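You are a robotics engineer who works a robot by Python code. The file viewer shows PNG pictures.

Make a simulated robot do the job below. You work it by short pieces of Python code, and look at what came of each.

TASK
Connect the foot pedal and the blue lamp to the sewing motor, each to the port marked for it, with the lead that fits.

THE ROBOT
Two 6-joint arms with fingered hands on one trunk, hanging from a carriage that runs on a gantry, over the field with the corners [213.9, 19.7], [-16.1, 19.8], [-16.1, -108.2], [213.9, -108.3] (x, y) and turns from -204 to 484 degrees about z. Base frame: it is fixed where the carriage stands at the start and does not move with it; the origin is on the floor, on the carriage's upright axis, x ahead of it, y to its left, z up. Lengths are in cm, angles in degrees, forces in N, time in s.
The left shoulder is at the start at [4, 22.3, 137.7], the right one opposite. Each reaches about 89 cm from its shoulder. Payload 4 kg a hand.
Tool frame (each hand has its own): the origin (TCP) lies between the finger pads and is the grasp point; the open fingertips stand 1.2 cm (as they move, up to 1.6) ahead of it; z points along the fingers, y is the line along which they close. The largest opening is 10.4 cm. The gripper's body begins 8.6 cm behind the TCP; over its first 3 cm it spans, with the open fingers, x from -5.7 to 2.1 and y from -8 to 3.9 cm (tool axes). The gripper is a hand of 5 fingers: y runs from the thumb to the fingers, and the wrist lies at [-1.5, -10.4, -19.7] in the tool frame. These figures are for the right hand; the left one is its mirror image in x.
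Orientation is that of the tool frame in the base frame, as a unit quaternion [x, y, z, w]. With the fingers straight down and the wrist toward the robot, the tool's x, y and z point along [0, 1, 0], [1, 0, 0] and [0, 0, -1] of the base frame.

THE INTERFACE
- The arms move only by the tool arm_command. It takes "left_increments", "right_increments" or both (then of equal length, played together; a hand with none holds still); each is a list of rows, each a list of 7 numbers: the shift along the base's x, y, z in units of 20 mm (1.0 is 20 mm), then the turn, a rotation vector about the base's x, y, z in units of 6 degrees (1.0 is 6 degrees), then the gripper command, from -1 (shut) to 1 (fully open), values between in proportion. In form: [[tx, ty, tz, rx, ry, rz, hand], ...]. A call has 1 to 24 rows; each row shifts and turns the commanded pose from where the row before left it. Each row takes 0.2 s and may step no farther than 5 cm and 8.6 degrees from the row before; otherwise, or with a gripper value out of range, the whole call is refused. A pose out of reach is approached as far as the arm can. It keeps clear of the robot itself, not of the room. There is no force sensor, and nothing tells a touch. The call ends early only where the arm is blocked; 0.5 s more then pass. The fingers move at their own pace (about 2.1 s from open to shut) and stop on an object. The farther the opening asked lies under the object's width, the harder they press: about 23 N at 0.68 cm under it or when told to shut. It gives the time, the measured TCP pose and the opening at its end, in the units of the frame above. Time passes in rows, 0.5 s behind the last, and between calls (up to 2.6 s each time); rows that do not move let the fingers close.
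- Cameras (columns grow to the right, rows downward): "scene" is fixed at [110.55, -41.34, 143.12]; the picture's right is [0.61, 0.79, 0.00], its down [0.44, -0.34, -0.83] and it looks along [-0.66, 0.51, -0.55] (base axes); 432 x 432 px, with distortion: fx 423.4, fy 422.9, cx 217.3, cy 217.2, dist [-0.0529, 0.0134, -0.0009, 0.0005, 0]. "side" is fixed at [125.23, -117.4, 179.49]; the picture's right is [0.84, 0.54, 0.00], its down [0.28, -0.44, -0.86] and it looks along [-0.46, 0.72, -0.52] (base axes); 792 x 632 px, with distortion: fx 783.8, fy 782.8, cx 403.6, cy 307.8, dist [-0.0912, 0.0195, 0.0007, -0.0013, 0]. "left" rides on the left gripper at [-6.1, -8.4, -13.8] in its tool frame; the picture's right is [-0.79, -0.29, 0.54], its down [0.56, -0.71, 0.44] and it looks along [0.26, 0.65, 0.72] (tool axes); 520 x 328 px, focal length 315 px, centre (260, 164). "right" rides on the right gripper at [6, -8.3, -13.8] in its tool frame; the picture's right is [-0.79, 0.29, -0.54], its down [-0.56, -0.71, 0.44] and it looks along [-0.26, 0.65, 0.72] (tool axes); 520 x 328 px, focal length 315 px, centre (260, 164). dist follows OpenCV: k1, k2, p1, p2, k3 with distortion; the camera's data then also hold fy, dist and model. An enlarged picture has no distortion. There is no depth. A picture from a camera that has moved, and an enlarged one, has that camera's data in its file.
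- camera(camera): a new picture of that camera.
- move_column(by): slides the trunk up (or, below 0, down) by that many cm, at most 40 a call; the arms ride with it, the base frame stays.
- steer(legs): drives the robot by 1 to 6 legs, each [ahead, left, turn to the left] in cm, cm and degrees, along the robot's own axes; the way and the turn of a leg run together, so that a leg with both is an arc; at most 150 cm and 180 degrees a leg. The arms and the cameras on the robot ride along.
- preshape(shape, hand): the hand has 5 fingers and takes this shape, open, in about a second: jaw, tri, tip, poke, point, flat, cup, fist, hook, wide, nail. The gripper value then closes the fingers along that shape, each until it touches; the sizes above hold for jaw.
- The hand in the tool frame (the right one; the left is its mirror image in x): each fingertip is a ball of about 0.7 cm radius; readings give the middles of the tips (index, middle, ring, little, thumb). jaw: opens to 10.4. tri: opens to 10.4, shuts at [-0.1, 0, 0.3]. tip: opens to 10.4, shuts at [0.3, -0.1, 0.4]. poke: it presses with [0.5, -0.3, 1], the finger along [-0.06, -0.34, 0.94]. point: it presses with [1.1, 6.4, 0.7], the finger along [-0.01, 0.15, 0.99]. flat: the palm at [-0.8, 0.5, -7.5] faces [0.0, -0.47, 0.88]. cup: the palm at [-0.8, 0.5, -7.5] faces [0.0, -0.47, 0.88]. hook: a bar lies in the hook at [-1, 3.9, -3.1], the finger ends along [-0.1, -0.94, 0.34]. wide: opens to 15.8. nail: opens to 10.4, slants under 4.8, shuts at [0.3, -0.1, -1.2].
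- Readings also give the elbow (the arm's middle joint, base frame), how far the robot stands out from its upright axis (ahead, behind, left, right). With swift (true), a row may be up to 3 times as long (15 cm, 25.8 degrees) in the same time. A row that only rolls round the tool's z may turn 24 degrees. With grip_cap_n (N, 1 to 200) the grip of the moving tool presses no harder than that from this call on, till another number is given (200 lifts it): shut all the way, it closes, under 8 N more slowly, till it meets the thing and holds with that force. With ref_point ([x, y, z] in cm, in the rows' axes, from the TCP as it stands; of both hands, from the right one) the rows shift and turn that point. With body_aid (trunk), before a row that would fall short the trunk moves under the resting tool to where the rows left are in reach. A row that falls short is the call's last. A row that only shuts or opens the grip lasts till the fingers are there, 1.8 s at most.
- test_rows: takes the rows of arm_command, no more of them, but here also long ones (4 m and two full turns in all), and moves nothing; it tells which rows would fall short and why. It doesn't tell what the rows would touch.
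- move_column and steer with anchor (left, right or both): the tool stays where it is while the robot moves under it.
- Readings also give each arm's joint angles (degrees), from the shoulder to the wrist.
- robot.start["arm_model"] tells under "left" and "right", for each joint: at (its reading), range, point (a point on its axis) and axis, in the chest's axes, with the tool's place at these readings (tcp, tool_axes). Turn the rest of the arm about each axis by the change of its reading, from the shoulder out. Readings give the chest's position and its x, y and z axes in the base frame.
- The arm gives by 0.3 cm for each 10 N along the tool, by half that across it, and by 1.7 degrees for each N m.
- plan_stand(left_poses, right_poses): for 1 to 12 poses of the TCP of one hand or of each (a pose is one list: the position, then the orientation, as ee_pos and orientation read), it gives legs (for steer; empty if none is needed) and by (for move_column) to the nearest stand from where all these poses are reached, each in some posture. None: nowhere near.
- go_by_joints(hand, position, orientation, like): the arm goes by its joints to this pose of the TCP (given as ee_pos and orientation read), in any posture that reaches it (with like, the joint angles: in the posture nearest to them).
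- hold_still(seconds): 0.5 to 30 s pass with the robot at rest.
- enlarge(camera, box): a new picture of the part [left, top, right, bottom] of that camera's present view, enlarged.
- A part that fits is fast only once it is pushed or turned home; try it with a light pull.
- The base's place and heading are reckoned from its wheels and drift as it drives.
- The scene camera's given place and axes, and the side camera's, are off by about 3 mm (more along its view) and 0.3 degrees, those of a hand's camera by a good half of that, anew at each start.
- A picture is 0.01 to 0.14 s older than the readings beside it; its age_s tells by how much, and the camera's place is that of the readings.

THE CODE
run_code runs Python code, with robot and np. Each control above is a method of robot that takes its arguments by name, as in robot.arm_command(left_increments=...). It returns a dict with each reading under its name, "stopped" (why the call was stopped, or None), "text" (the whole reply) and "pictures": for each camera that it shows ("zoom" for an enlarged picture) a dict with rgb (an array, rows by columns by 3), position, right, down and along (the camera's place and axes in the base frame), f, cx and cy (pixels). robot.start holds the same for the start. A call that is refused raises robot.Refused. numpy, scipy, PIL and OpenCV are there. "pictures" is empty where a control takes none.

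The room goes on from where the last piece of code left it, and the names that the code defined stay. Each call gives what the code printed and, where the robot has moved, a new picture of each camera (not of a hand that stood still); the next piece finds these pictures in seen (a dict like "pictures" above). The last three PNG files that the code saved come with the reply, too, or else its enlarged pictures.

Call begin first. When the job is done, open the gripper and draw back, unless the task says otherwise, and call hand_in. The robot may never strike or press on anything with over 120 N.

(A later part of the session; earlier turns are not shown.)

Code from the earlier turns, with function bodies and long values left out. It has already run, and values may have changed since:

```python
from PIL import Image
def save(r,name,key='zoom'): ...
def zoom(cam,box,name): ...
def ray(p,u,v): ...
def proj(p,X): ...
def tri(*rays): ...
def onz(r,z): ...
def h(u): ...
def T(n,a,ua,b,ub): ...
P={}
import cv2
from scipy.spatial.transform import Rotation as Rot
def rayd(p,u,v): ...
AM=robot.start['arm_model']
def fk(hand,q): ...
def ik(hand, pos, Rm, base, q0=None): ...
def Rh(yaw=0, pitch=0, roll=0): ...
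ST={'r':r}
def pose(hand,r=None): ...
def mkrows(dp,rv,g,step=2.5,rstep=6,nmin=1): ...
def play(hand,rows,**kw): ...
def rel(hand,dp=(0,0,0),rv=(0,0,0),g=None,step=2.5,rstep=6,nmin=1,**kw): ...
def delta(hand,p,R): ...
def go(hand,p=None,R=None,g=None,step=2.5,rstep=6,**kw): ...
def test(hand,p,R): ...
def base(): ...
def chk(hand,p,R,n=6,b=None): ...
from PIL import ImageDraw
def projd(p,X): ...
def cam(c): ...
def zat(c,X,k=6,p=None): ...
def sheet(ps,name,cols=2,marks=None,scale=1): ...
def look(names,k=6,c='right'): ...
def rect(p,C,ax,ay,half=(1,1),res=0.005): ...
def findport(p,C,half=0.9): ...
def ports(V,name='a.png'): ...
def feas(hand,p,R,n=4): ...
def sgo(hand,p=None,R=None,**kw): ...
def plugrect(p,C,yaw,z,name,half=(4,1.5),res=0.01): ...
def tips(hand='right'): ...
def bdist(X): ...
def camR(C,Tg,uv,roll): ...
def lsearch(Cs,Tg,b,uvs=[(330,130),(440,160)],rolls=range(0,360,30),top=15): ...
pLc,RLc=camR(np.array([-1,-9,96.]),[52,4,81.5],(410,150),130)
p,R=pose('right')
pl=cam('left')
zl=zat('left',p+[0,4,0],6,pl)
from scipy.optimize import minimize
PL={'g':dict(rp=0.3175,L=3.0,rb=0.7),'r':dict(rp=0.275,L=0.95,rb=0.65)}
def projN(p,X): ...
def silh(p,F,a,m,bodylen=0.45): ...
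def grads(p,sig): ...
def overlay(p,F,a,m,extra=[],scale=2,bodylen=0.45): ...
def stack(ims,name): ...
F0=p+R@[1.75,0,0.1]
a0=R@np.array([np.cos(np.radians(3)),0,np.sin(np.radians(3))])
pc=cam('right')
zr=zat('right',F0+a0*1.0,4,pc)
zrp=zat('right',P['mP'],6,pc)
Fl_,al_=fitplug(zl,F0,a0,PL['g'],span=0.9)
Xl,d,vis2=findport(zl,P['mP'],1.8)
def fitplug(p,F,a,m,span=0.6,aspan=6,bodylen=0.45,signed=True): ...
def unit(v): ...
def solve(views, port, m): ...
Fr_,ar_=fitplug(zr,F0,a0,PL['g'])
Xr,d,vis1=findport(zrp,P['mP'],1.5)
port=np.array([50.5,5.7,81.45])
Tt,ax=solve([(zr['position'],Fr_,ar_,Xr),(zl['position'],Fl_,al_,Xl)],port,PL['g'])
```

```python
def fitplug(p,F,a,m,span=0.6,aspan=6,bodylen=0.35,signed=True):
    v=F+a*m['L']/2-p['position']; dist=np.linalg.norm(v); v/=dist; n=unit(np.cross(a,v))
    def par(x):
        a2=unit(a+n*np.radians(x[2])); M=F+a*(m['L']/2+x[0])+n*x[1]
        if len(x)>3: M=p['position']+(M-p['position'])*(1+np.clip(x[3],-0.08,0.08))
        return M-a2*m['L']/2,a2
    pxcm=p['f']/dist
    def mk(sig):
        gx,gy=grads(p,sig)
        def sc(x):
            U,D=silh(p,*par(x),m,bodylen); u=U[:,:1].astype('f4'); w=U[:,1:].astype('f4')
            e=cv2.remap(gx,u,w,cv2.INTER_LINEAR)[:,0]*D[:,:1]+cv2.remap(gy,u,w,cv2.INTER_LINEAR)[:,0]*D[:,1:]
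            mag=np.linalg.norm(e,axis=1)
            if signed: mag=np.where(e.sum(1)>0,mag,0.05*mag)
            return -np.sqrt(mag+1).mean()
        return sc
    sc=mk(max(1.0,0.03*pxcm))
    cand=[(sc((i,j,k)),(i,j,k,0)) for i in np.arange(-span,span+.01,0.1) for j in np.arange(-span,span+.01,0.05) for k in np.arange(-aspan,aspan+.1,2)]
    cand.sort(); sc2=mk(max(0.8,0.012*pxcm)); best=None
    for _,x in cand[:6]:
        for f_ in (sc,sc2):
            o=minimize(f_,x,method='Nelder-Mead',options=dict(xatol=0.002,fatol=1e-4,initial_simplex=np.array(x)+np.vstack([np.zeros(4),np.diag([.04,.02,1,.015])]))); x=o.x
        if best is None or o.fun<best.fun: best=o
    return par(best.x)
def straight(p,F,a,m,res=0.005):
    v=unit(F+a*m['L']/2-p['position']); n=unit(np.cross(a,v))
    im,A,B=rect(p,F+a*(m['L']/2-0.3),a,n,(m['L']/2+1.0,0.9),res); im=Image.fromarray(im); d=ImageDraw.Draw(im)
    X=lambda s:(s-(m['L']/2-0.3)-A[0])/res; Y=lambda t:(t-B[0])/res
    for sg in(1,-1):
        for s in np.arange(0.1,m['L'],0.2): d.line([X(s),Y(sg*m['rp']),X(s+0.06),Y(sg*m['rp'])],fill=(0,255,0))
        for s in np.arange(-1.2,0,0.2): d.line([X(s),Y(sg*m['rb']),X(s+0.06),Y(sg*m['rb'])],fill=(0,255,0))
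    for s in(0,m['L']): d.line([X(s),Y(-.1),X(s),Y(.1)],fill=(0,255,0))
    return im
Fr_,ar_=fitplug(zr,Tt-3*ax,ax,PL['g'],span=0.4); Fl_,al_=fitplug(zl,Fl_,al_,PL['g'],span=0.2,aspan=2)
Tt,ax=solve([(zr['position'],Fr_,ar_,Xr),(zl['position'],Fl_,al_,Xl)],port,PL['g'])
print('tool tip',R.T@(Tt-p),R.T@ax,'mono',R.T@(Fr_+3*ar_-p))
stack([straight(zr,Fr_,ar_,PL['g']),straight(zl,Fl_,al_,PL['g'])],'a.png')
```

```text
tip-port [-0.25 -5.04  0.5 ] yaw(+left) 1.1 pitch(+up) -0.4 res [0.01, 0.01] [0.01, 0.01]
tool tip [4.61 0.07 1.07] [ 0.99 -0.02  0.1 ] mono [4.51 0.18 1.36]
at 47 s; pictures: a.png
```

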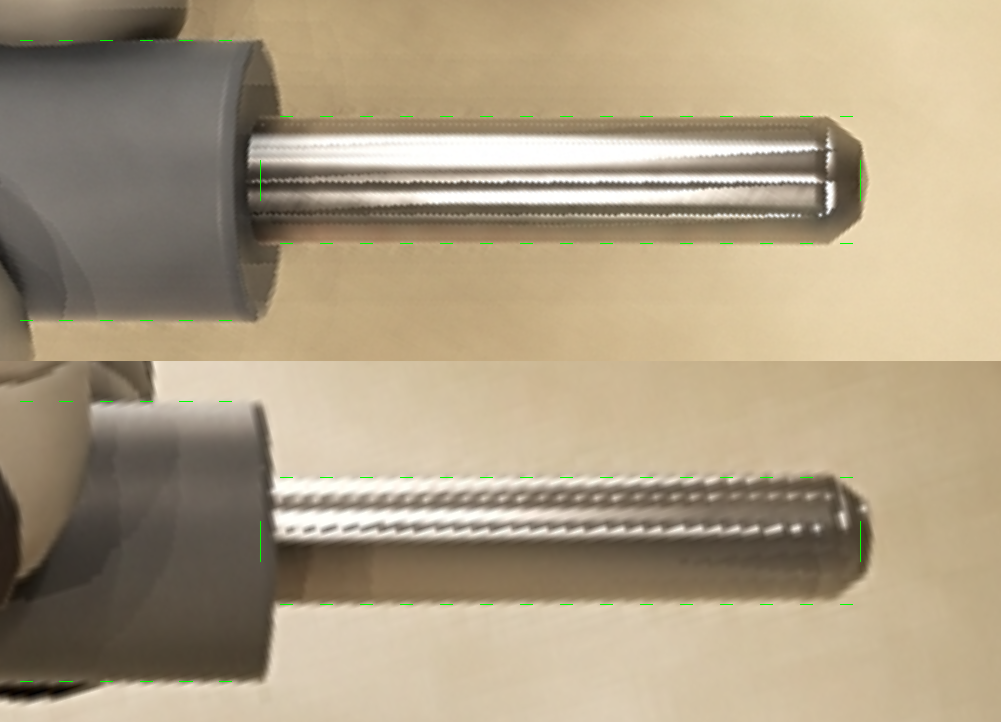

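```python
H={'tip':R.T@(Tt-p),'ax':R.T@ax}
PORT={'mP':np.array([50.5,5.7,81.45]),'mL':np.array([60.5,5.7,81.45]),'lamp':np.array([39.5,5.75,81.45]),'ped':np.array([71.1,5.3,81.6])}
def findport2(p,C,dia,span=14):
    # template search in the picture itself: dark ellipse with rim, good at grazing views
    th=np.linspace(0,2*np.pi,48,endpoint=False); ring=lambda r: projN(p,C+r*np.stack([np.cos(th),0*th,np.sin(th)],1))
    c0=proj(p,C); U=ring(dia/2)-c0; D=np.roll(U,-1,0)-np.roll(U,1,0); D=np.stack([D[:,1],-D[:,0]],1); D/=np.linalg.norm(D,axis=1)[:,None]; D*=np.sign((D*U).sum(1))[:,None]
    gx,gy=grads(p,1.0); gx=gx.sum(2); gy=gy.sum(2)
    def sc(x):
        u=(U[:,:1]+c0[0]+x[0]).astype('f4'); w=(U[:,1:]+c0[1]+x[1]).astype('f4')
        e=cv2.remap(gx,u,w,cv2.INTER_LINEAR)[:,0]*D[:,0]+cv2.remap(gy,u,w,cv2.INTER_LINEAR)[:,0]*D[:,1]
        return -(np.sign(e)*np.sqrt(np.abs(e))).mean()
    best=min((sc((i,j)),(i,j)) for i in np.arange(-span,span+1,1.5) for j in np.arange(-span,span+1,1.5))
    o=minimize(sc,best[1],method='Nelder-Mead',options=dict(xatol=0.03,initial_simplex=np.array(best[1])+np.array([[0,0],[1,0],[0,1.]])))
    uv=c0+o.x; o_,d=ray(p,*uv); X=o_+d*np.linalg.norm(C-o_)
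    k=6 if p['cam']!='right' else 3; hw=180//k
    im=Image.fromarray(p['rgb']).crop((int(uv[0])-hw,int(uv[1])-hw,int(uv[0])+hw,int(uv[1])+hw)).resize((360,360),Image.BICUBIC); dr=ImageDraw.Draw(im)
    for u,v in (U[::3]+uv-[int(uv[0])-hw,int(uv[1])-hw]+.5)*k-.5: dr.point([u,v],fill=(0,255,0)); dr.point([u+1,v],fill=(0,255,0))
    return X,im
LP={}
def measure(pn,kind,span=0.4,aspan=4,newleft=False,sr=True,sl=True,rport=True):
    m=PL[kind]; port=PORT[pn]; dia=0.735 if kind=='g' else 0.65
    p,R=pose('right'); T0=p+R@H['tip']; a0=R@H['ax']; F0=T0-a0*m['L']
    pc=cam('right'); pl=cam('left')
    zr=zat('right',F0+a0*m['L']*0.35,4 if kind=='g' else 6,pc); zrp=zat('right',port,6,pc)
    Xl0=LP.get(pn,port); off=Xl0-port
    zl=zat('left',(F0+port)/2+off,6,pl)
    Xl,v2=findport2(zl,Xl0,dia,24 if pn not in LP else 6); LP[pn]=Xl
    Xr,v1=findport2(zrp,port,dia,45)
    Fr_,ar_=fitplug(zr,F0,a0,m,span=span,aspan=aspan,signed=sr); Fl_,al_=fitplug(zl,F0+Xl-port,a0,m,span=span,aspan=aspan,signed=sl)
    Tt,ax=solve([(zr['position'],Fr_,ar_,Xr),(zl['position'],Fl_,al_,Xl)],port,m)
    print('  right sees port off',Xr-port,'tool tip',R.T@(Tt-p),R.T@ax,'mono',R.T@(Fr_+m['L']*ar_-p),'w',ST['r']['right_gripper_width'])
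    s1,s2=straight(zr,Fr_,ar_,m),straight(zl,Fl_,al_,m)
    S=Image.new('RGB',(s1.width+360,722)); S.paste(s1,(0,0)); S.paste(s2,(0,361)); S.paste(v1,(s1.width,0)); S.paste(v2,(s1.width,361)); S.save('a.png')
    sheet([zl],'b.png',scale=2)
    H['last']=(Tt,ax); H['new']=(R.T@(Tt-p),R.T@ax); H['zr']=zr; H['zl']=zl
    return Tt,ax
def align(pn,stand,turn=True,gain=1.0):
    Tt,ax=H['last']; p,R=pose('right'); H['tip'],H['ax']=H['new']
    rv=np.cross(ax,[0,1,0]) if turn else np.zeros(3)
    tgt=PORT[pn]+[0,-stand,0]; pn_=Tt+(tgt-Tt)*gain+Rot.from_rotvec(rv).apply(p-Tt)
    r=rel('right',pn_-p,np.degrees(rv),step=0.8,rstep=2,nmin=2); print('moved',pn_-p,np.degrees(rv),'now',r['right_ee_pos'],'wanted',pn_)
H['last']=(Tt,ax);H['new']=(H['tip'],H['ax'])
align('mP',2.2)
measure('mP','g')
```

```text
moved [ 0.16  2.83 -0.54] [ 0.42  0.   -1.09] now [50.79, -1.05, 82.01] wanted [50.66 -1.19 82.03]
tip-port [-0.03 -2.27 -0.1 ] yaw(+left) -0.8 pitch(+up) 0.3 res [0.09, 0.09] [0.01, 0.01]
  right sees port off [-0.22 -0.02  0.  ] tool tip [ 4.37 -0.01  1.21] [ 1.   -0.    0.09] mono [ 4.41 -0.13  1.44] w 0.62
at 48 s; pictures: scene, right, side, a.png, b.png
```

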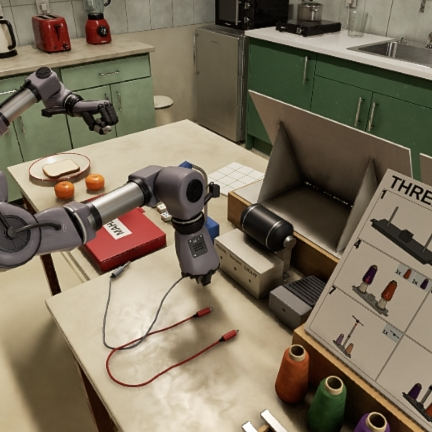

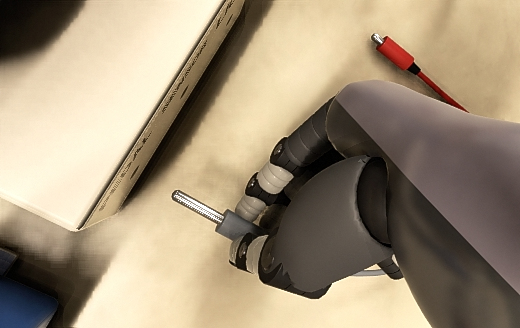

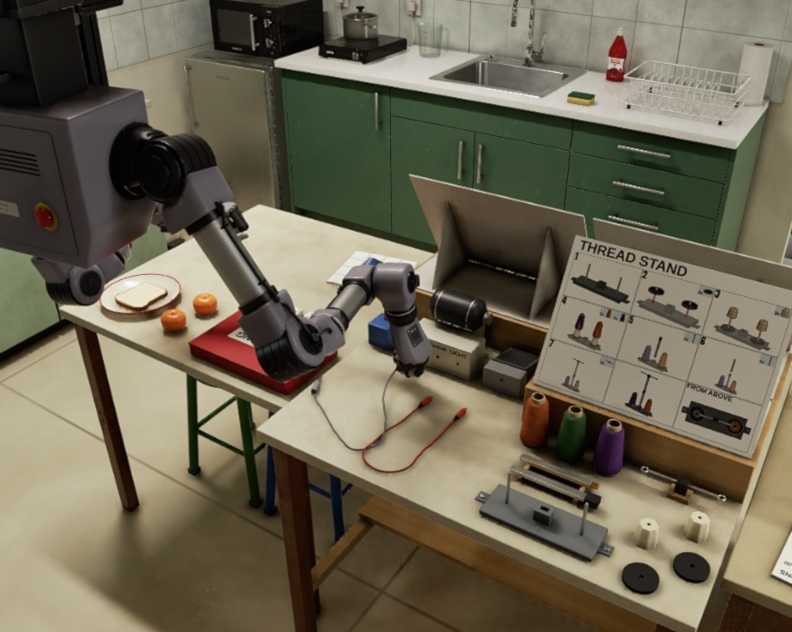

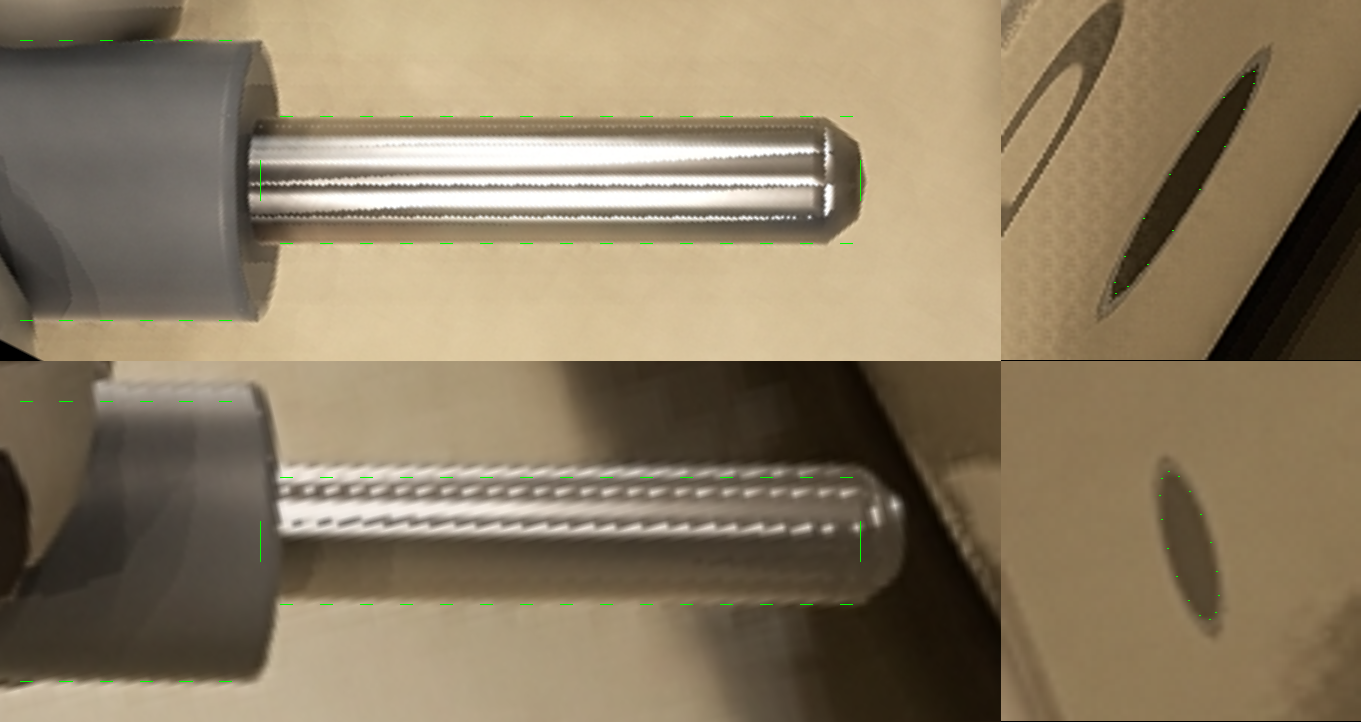

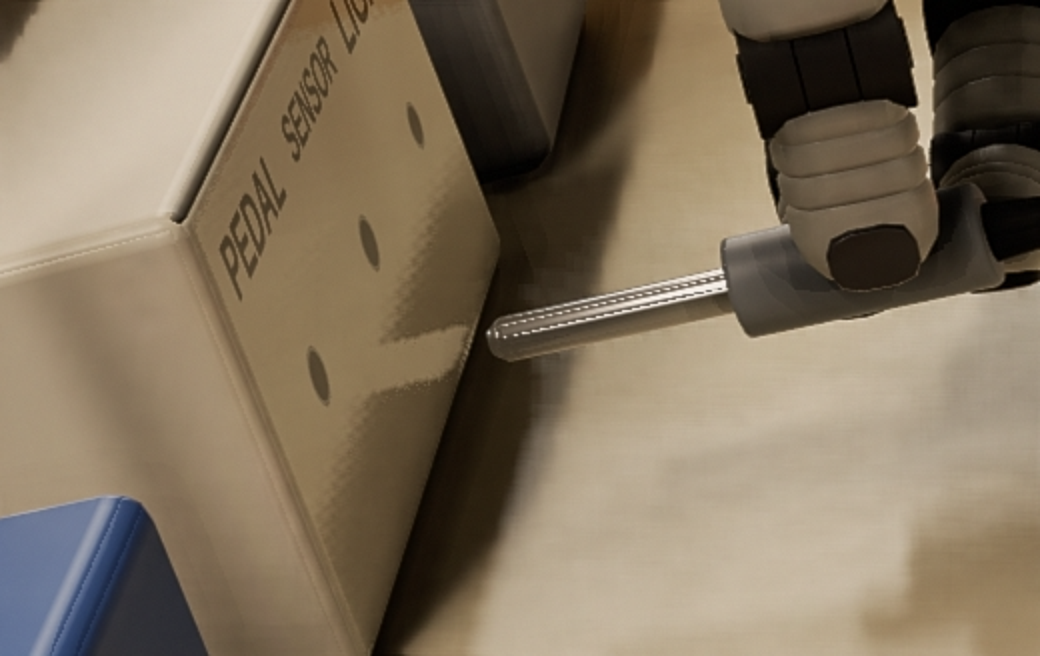

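```python
print(ST['r']['right_fingertips'])
r=rel('right',[0.0,1.85,0.06],[0,0,0.4],step=0.6); print(r['right_ee_pos'],r['right_fingertips'],r['right_gripper_width'])
def peek(pn,k=6):
    port=PORT[pn]; pc=cam('right'); pl=cam('left'); p,R=pose('right')
    zr=zat('right',p+R@[2.5,0,0.6],3,pc); zl=zat('left',LP[pn]+[0,-1.5,0],k,pl)
    ims=[]
    for z,X in((zr,port),(zl,LP[pn])):
        im=Image.fromarray(z['rgb']).resize((1040,656),Image.BICUBIC); d=ImageDraw.Draw(im)
        if z is zl:
            for s in np.arange(0,6,0.5):
                u,v=(proj(z,X-[0,s,0])+.5)*2-.5; d.ellipse([u-1.2,v-1.2,u+1.2,v+1.2],fill=(0,255,0))
        ims.append(im)
    stack(ims,'a.png'); H['zr']=zr;H['zl']=zl
peek('mP')
```

```text
[[0.56, 0.97, 0.45], [-1.07, 1.01, 0.36], [-2.7, -0.55, -6.56], [-4.27, -0.59, -7.09], [0.1, -1.22, 0.36]]
[50.76, 0.65, 82.01] [[0.62, 0.95, 0.48], [-1.07, 1.01, 0.36], [-2.7, -0.55, -6.56], [-4.27, -0.59, -7.09], [-0.04, -1.33, 0.33]] 0.61
at 50 s; pictures: scene, right, side, a.png
```

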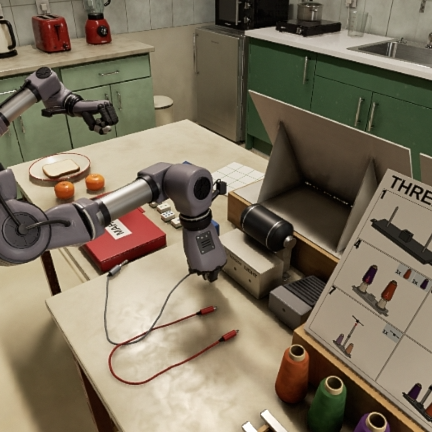

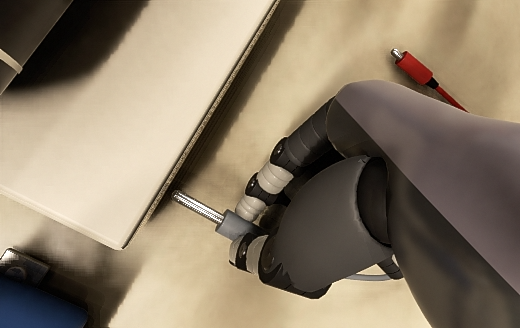

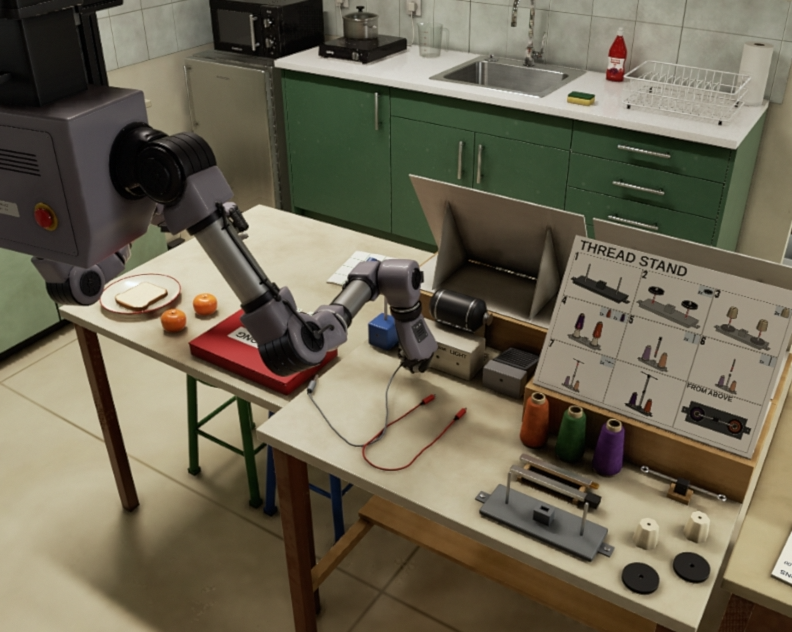

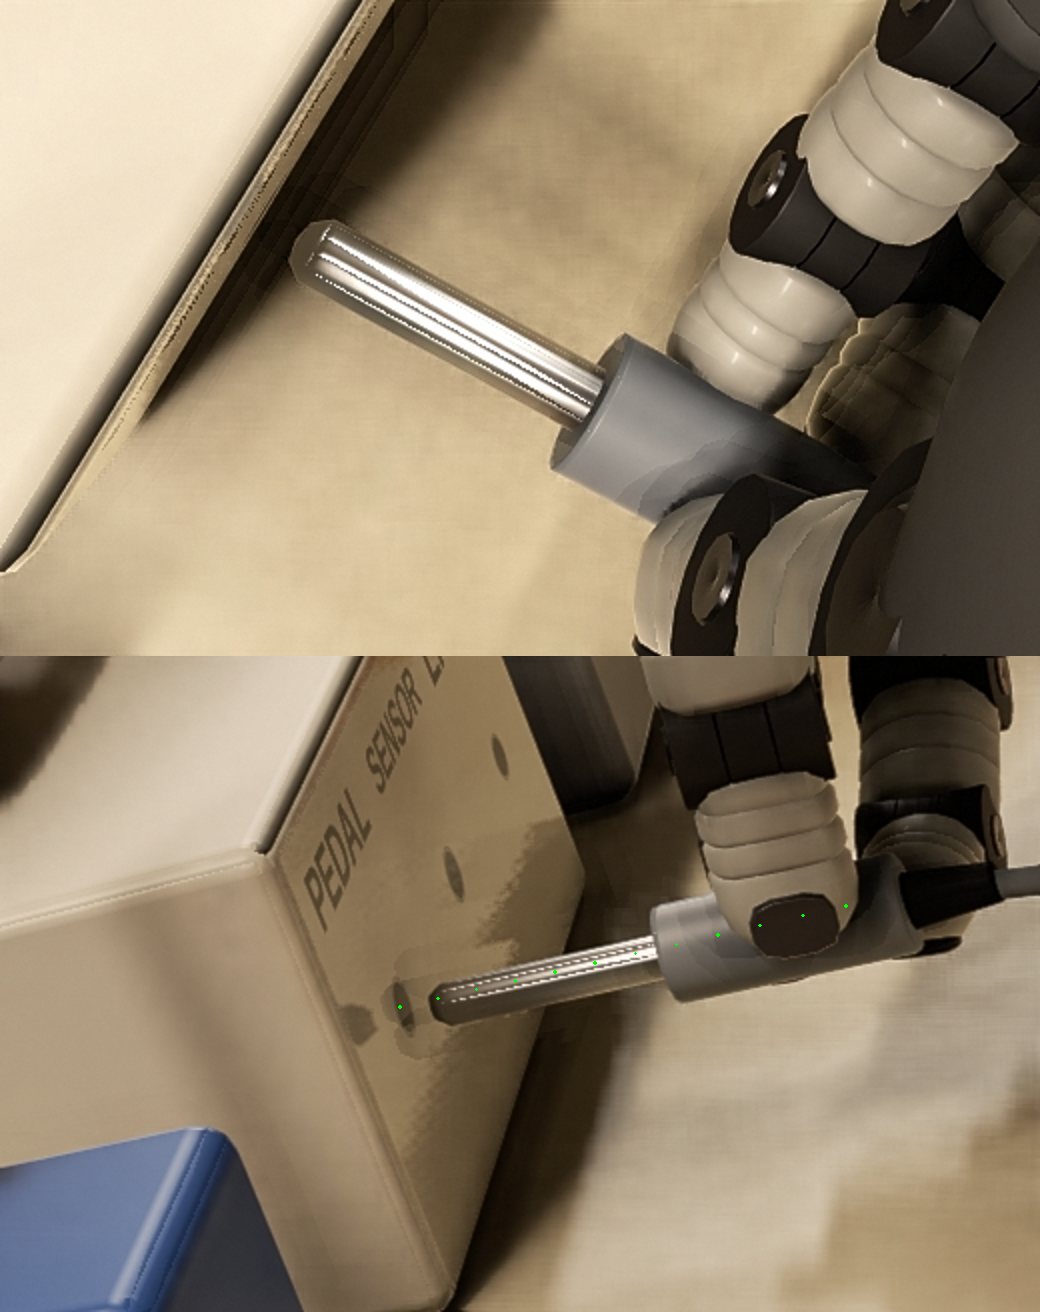

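```python
r=rel('right',[0.0,0.25,0.09],step=0.3); print(r['right_ee_pos'])
r=rel('right',[0.0,1.2,0.0],step=0.2); print(r['right_ee_pos'],r['right_orientation'],r['right_fingertips'],r['right_gripper_width'])
peek('mP')
```

```text
[50.74, 0.9, 81.98]
[50.71, 2.14, 82.14] [0.695, 0.67, -0.148, -0.216] [[0.58, 1.05, 0.43], [-1.07, 1.01, 0.36], [-2.7, -0.55, -6.56], [-4.27, -0.59, -7.09], [-0.07, -1.22, 0.26]] 0.61
at 52 s; pictures: scene, right, side, a.png
```

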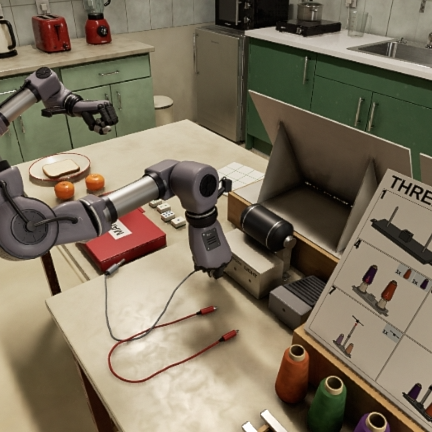

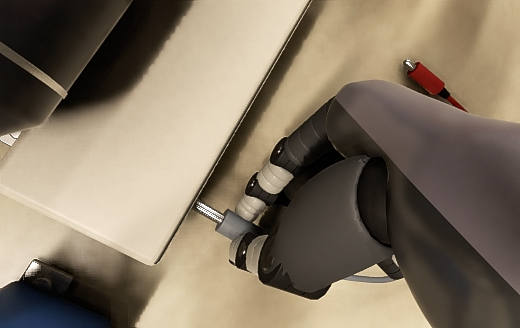

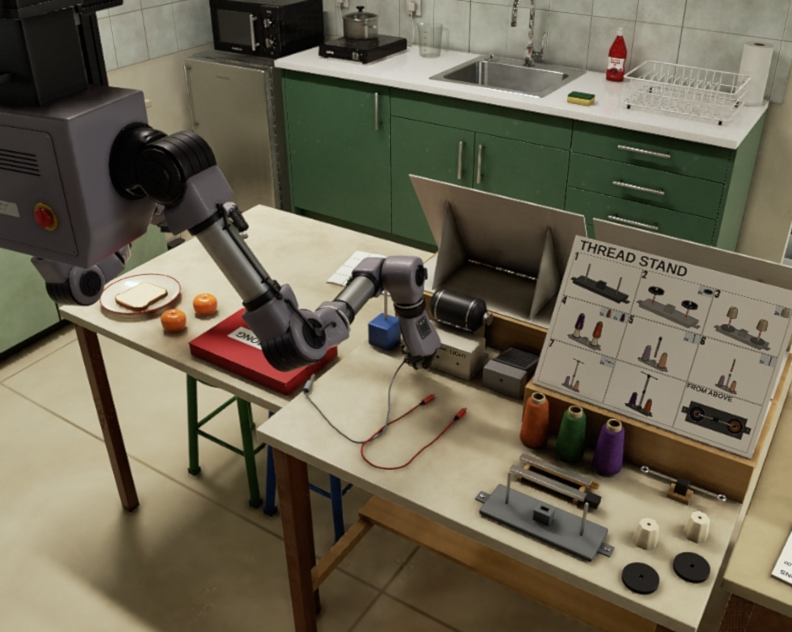

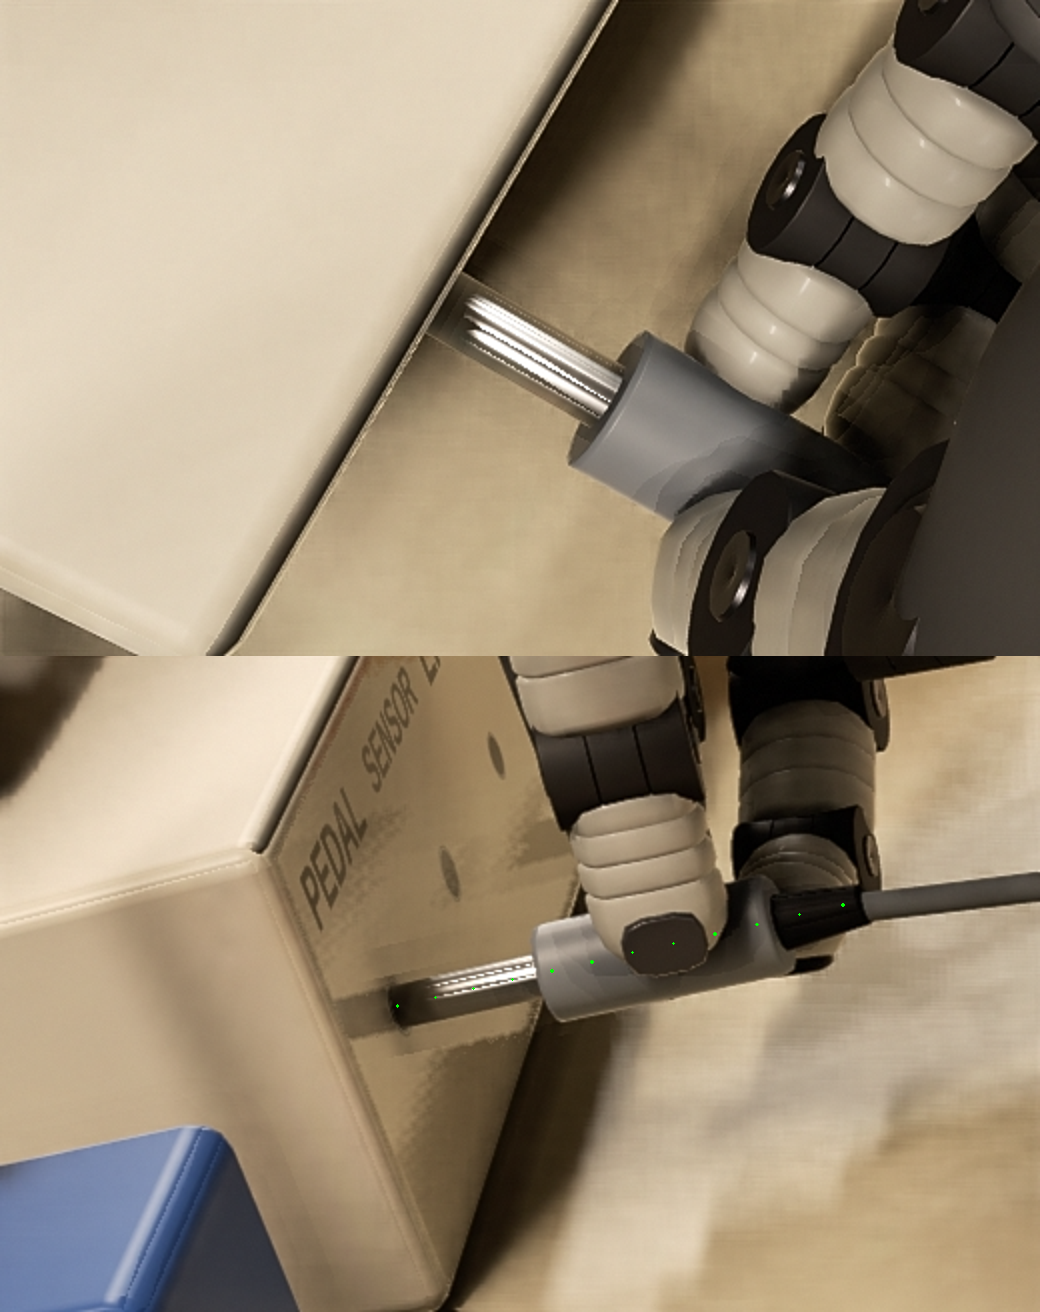

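```python
r=rel('right',[0.0,1.5,0.0],step=0.2); print(r['right_ee_pos'],r['right_orientation'],r['right_fingertips'],r['right_gripper_width'])
peek('mP')
```

```text
[50.85, 3.07, 81.91] [0.695, 0.67, -0.151, -0.213] [[0.64, 0.86, 0.37], [-1.07, 1.01, 0.36], [-2.7, -0.55, -6.56], [-4.27, -0.59, -7.09], [-0.1, -1.3, 0.28]] 0.64
at 54 s; pictures: scene, right, side, a.png
```

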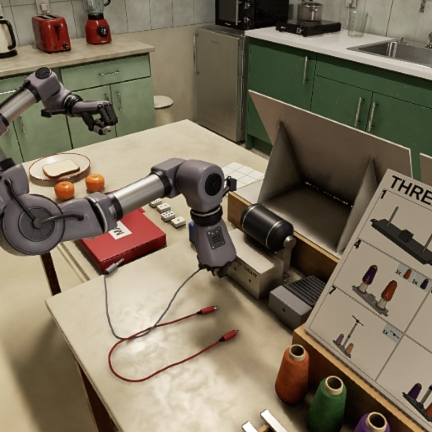

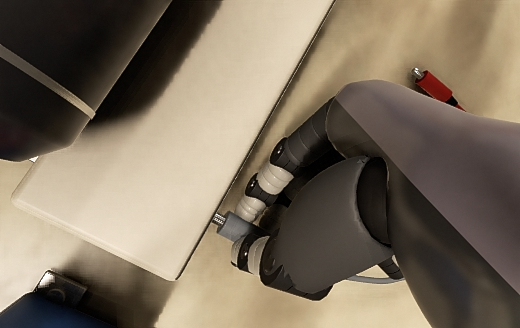

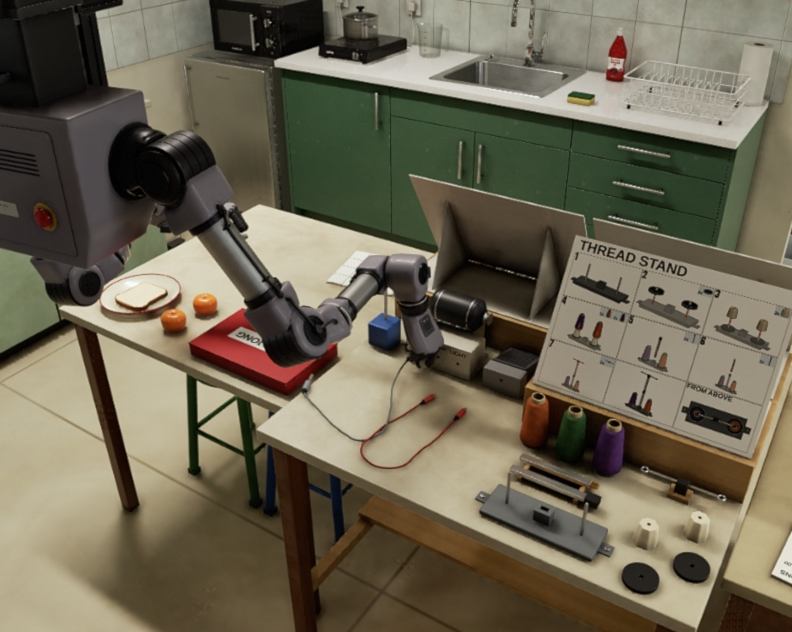

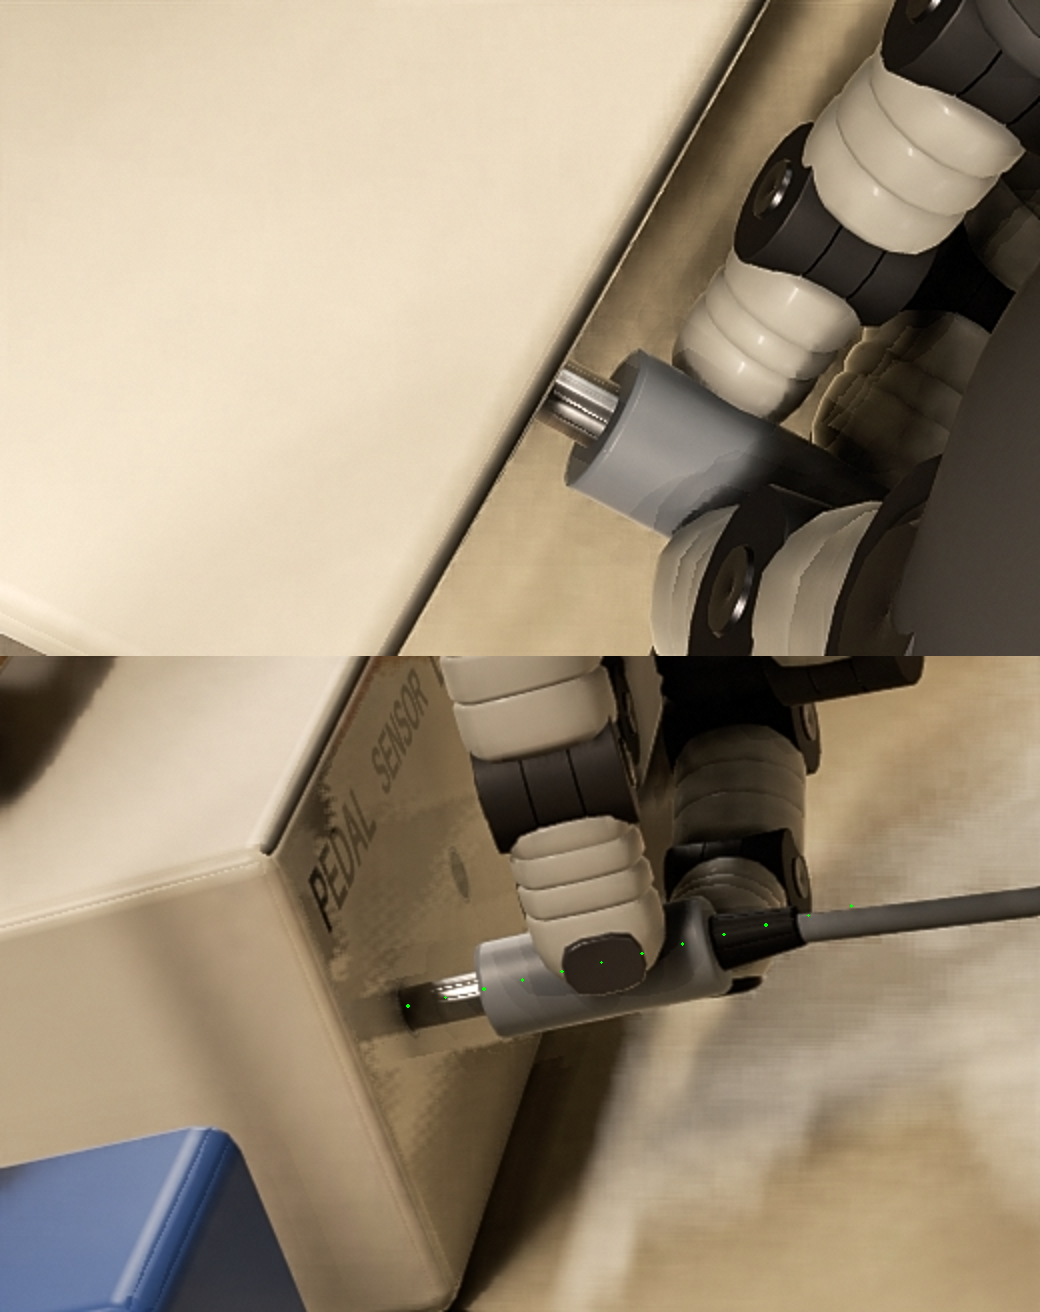

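```python
print(ST['r']['text'])
pl=cam('left'); sheet([pl],'a.png',scale=2)
z2=zat('scene',[48,5,93],3); z3=zat('side',[48,5,93],4); sheet([z2,z3],'b.png')
```

```text
clock: 53.6
left_ee_pos: [4.59, 2.37, 97.02]
left_orientation: [0.436, 0.828, 0.256, 0.24]
left_gripper_width: 9.61
left_shape: fist
left_fingertips: [[-0.71, -0.55, -5.89], [1.02, -0.7, -5.83], [2.64, -0.94, -6.22], [4.28, -1.05, -6.67], [-1.99, 1.8, -1.86]]
left_joint angles: [7.1, -11.6, 0.0, 105.4, 59.3, -80.1, -54.1]
left_elbow: [-6.79, -36.43, 101.53]
right_ee_pos: [50.85, 3.07, 81.91]
right_orientation: [0.695, 0.67, -0.151, -0.213]
right_gripper_width: 0.64
right_shape: tri
right_fingertips: [[0.64, 0.86, 0.37], [-1.07, 1.01, 0.36], [-2.7, -0.55, -6.56], [-4.27, -0.59, -7.09], [-0.1, -1.3, 0.28]]
right_joint angles: [0.9, 31.0, 0.0, 90.5, 23.2, -88.6, 102.5]
right_elbow: [48.72, -31.92, 105.24]
right joints allow a turn about the tool's z of: [80.0, -80.0]
trunk travel left (down, up): [-52.0, 28.0]
robot x, y, heading: [9.91, -45.15, 99.0]
stands out: [53.4, 9.4, 28.9, 55.3]
chest position: [10.3, -45.28, 134.71]
chest axes: [[-0.1512, 0.9885, -0.0014], [-0.9885, -0.1512, 0.0], [-0.0002, 0.0014, 1.0]]
at 54 s; pictures: a.png, b.png
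```

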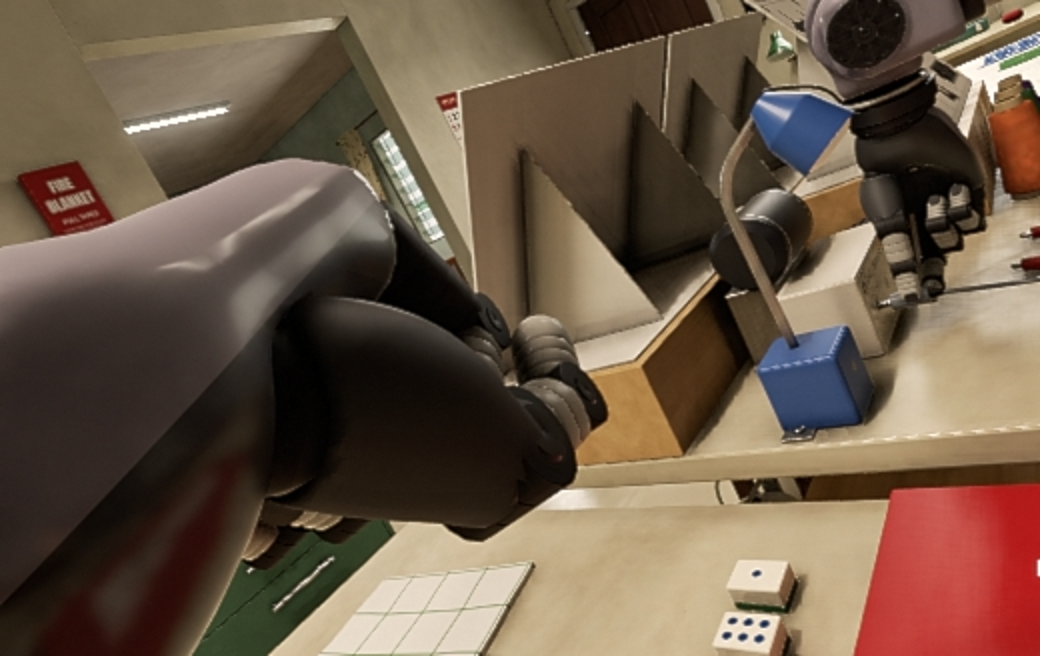

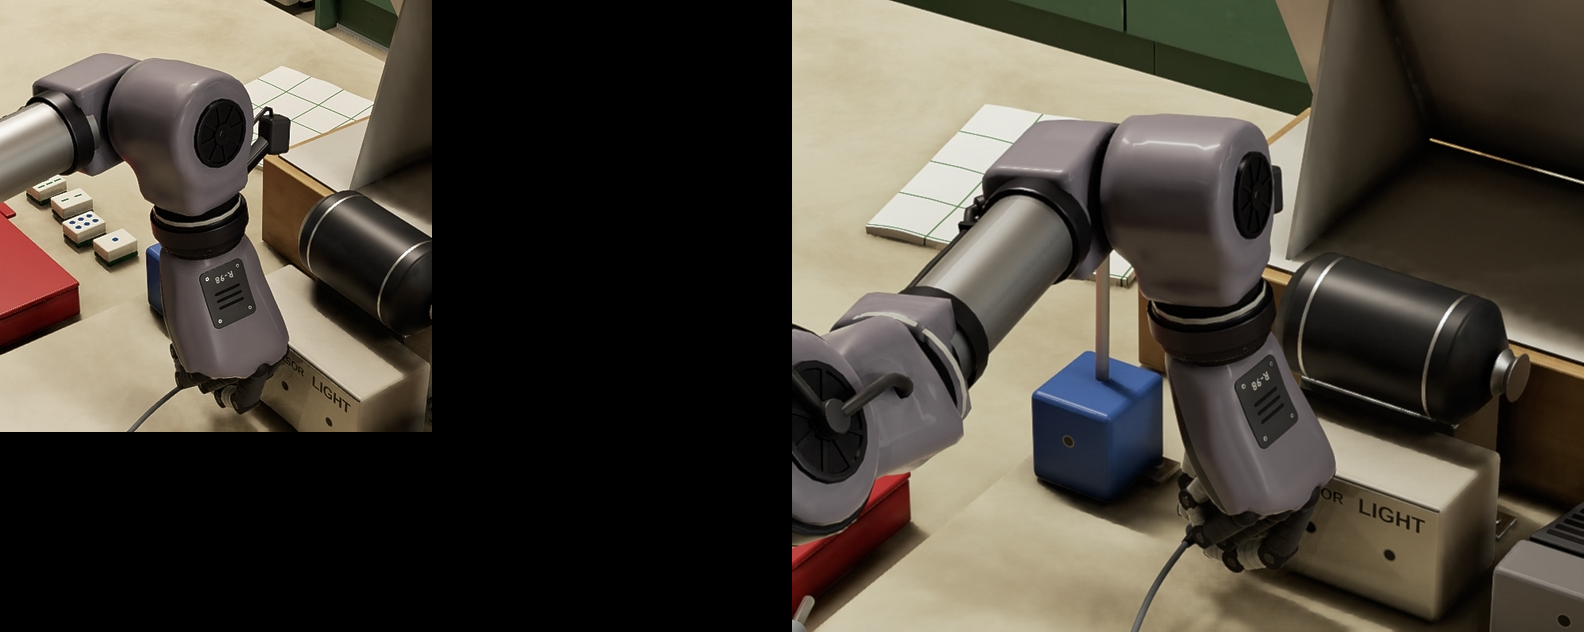

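```python
def armpts(hand,q,b=None):
    b=b or base(); Rb=Rot.from_euler('z',b[2],degrees=True).as_matrix(); tb=np.array([b[0],b[1],b[3]])
    pts=fk(hand,q)[2]@Rb.T+tb
    m=AM[hand]; R=np.eye(3); axs=[]
    for i in range(7):
        a_=np.array(m['axis'][i]); axs.append(Rb@R@a_)
        if np.linalg.norm(a_)>0.1: R=R@Rot.from_rotvec(unit(a_)*np.radians(q[i]-m['at'][i])).as_matrix()
    w=pts[5]; fa=axs[4]; wf=pts[4]+fa*((w-pts[4])@fa)
    return dict(elbow=pts[3],fore=pts[4],wrist=w,wfore=wf,flange=pts[6])
print(armpts('right',ST['r']['right_joint angles']))
r=rel('right',[0,-0.7,0],step=0.3); print(r['right_ee_pos'],r['right_orientation'])
p,R=pose('right'); rp=R@[0,0.15,0.65]
q,e,pts,m=ik('right',p+[0,1.2,0],Rot.from_euler('y',15,degrees=True).as_matrix()@R,base(),r['right_joint angles']); print(q,e,armpts('right',q))
r=rel('right',[0,0,0],[0,15,0],rstep=1.5,ref_point=list(map(float,rp))); print(r['right_ee_pos'],r['right_orientation'],r['right_fingertips'])
peek('mP')
z3=zat('side',[46,5,93],4); sheet([z3],'b.png')
```

```text
{'elbow': array([ 48.73, -31.82, 105.27]), 'fore': array([ 48.72, -21.76, 102.9 ]), 'wrist': array([ 51.58,  -0.07, 104.24]), 'wfore': array([ 45.45,  -1.02, 103.38]), 'flange': array([52.27,  0.3 , 98.79])}
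[50.8, 2.91, 82.08] [0.694, 0.671, -0.149, -0.214]
[  2.38  37.77   0.    84.12  45.04 -82.92  98.52] 1.4325756127699554e-12 {'elbow': array([ 51.81, -30.54, 107.69]), 'fore': array([ 52.79, -20.64, 104.9 ]), 'wrist': array([ 57.1 ,   0.79, 103.29]), 'wfore': array([ 50.92,   0.27, 104.07]), 'flange': array([56.37,  1.19, 97.84])}
[50.96, 3.07, 82.06] [0.672, 0.635, -0.238, -0.299] [[0.64, 0.86, 0.37], [-1.07, 1.01, 0.36], [-2.7, -0.55, -6.56], [-4.27, -0.59, -7.09], [0.02, -1.18, 0.32]]
at 57 s; pictures: scene, right, side, a.png, b.png
```

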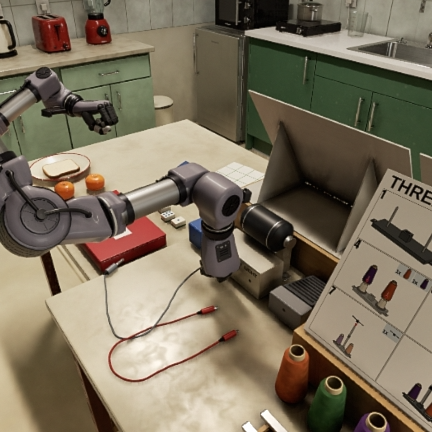

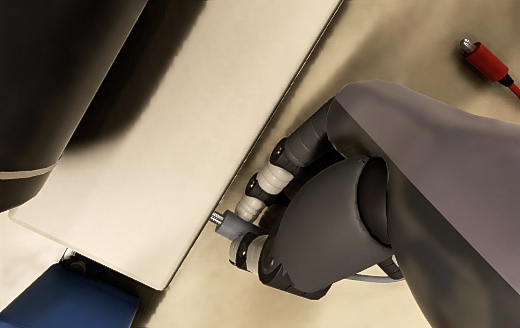

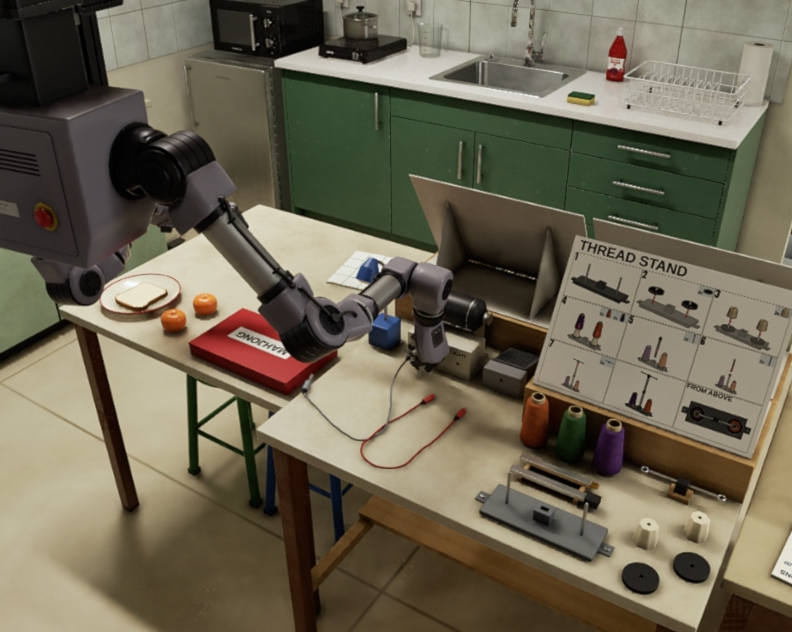

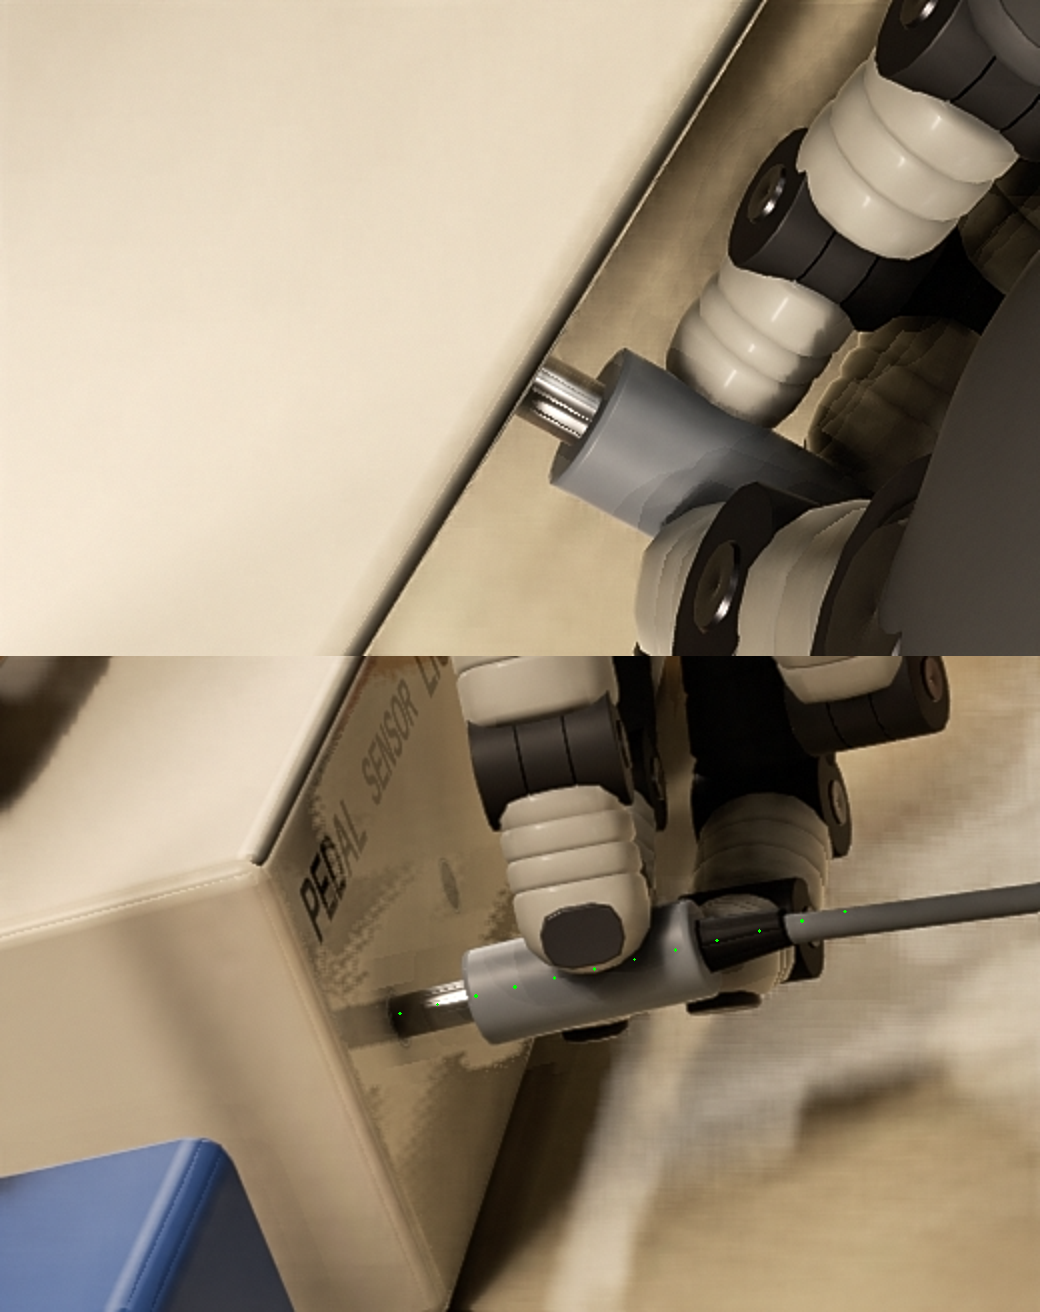

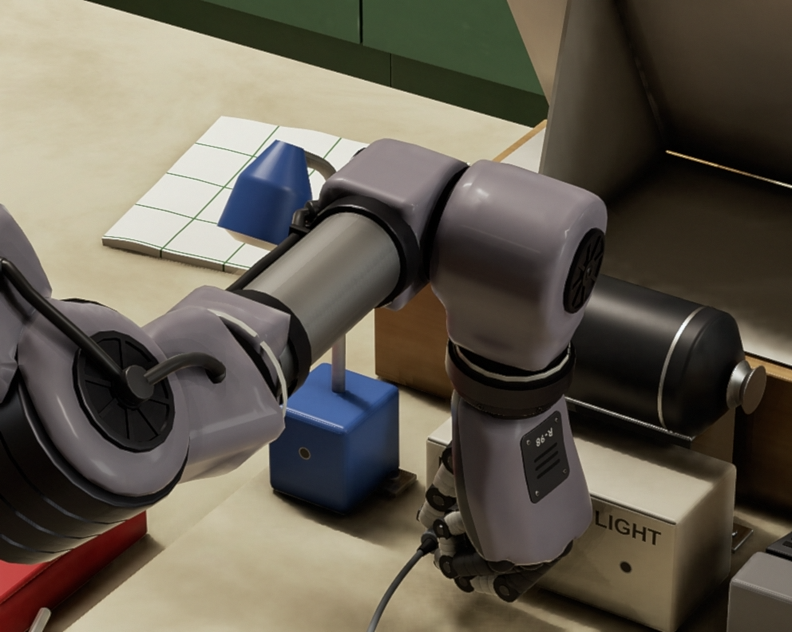

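```python
r=rel('right',[0.0,0.6,0.0],step=0.15); print(r['right_ee_pos'],r['right_orientation'],r['right_fingertips'],r['right_gripper_width'])
peek('mP')
```

```text
[50.9, 3.08, 81.94] [0.671, 0.635, -0.239, -0.299] [[0.64, 0.86, 0.37], [-1.07, 1.01, 0.36], [-2.7, -0.55, -6.56], [-4.27, -0.59, -7.09], [-0.02, -1.29, 0.28]] 0.65
at 58 s; pictures: scene, side, a.png
```

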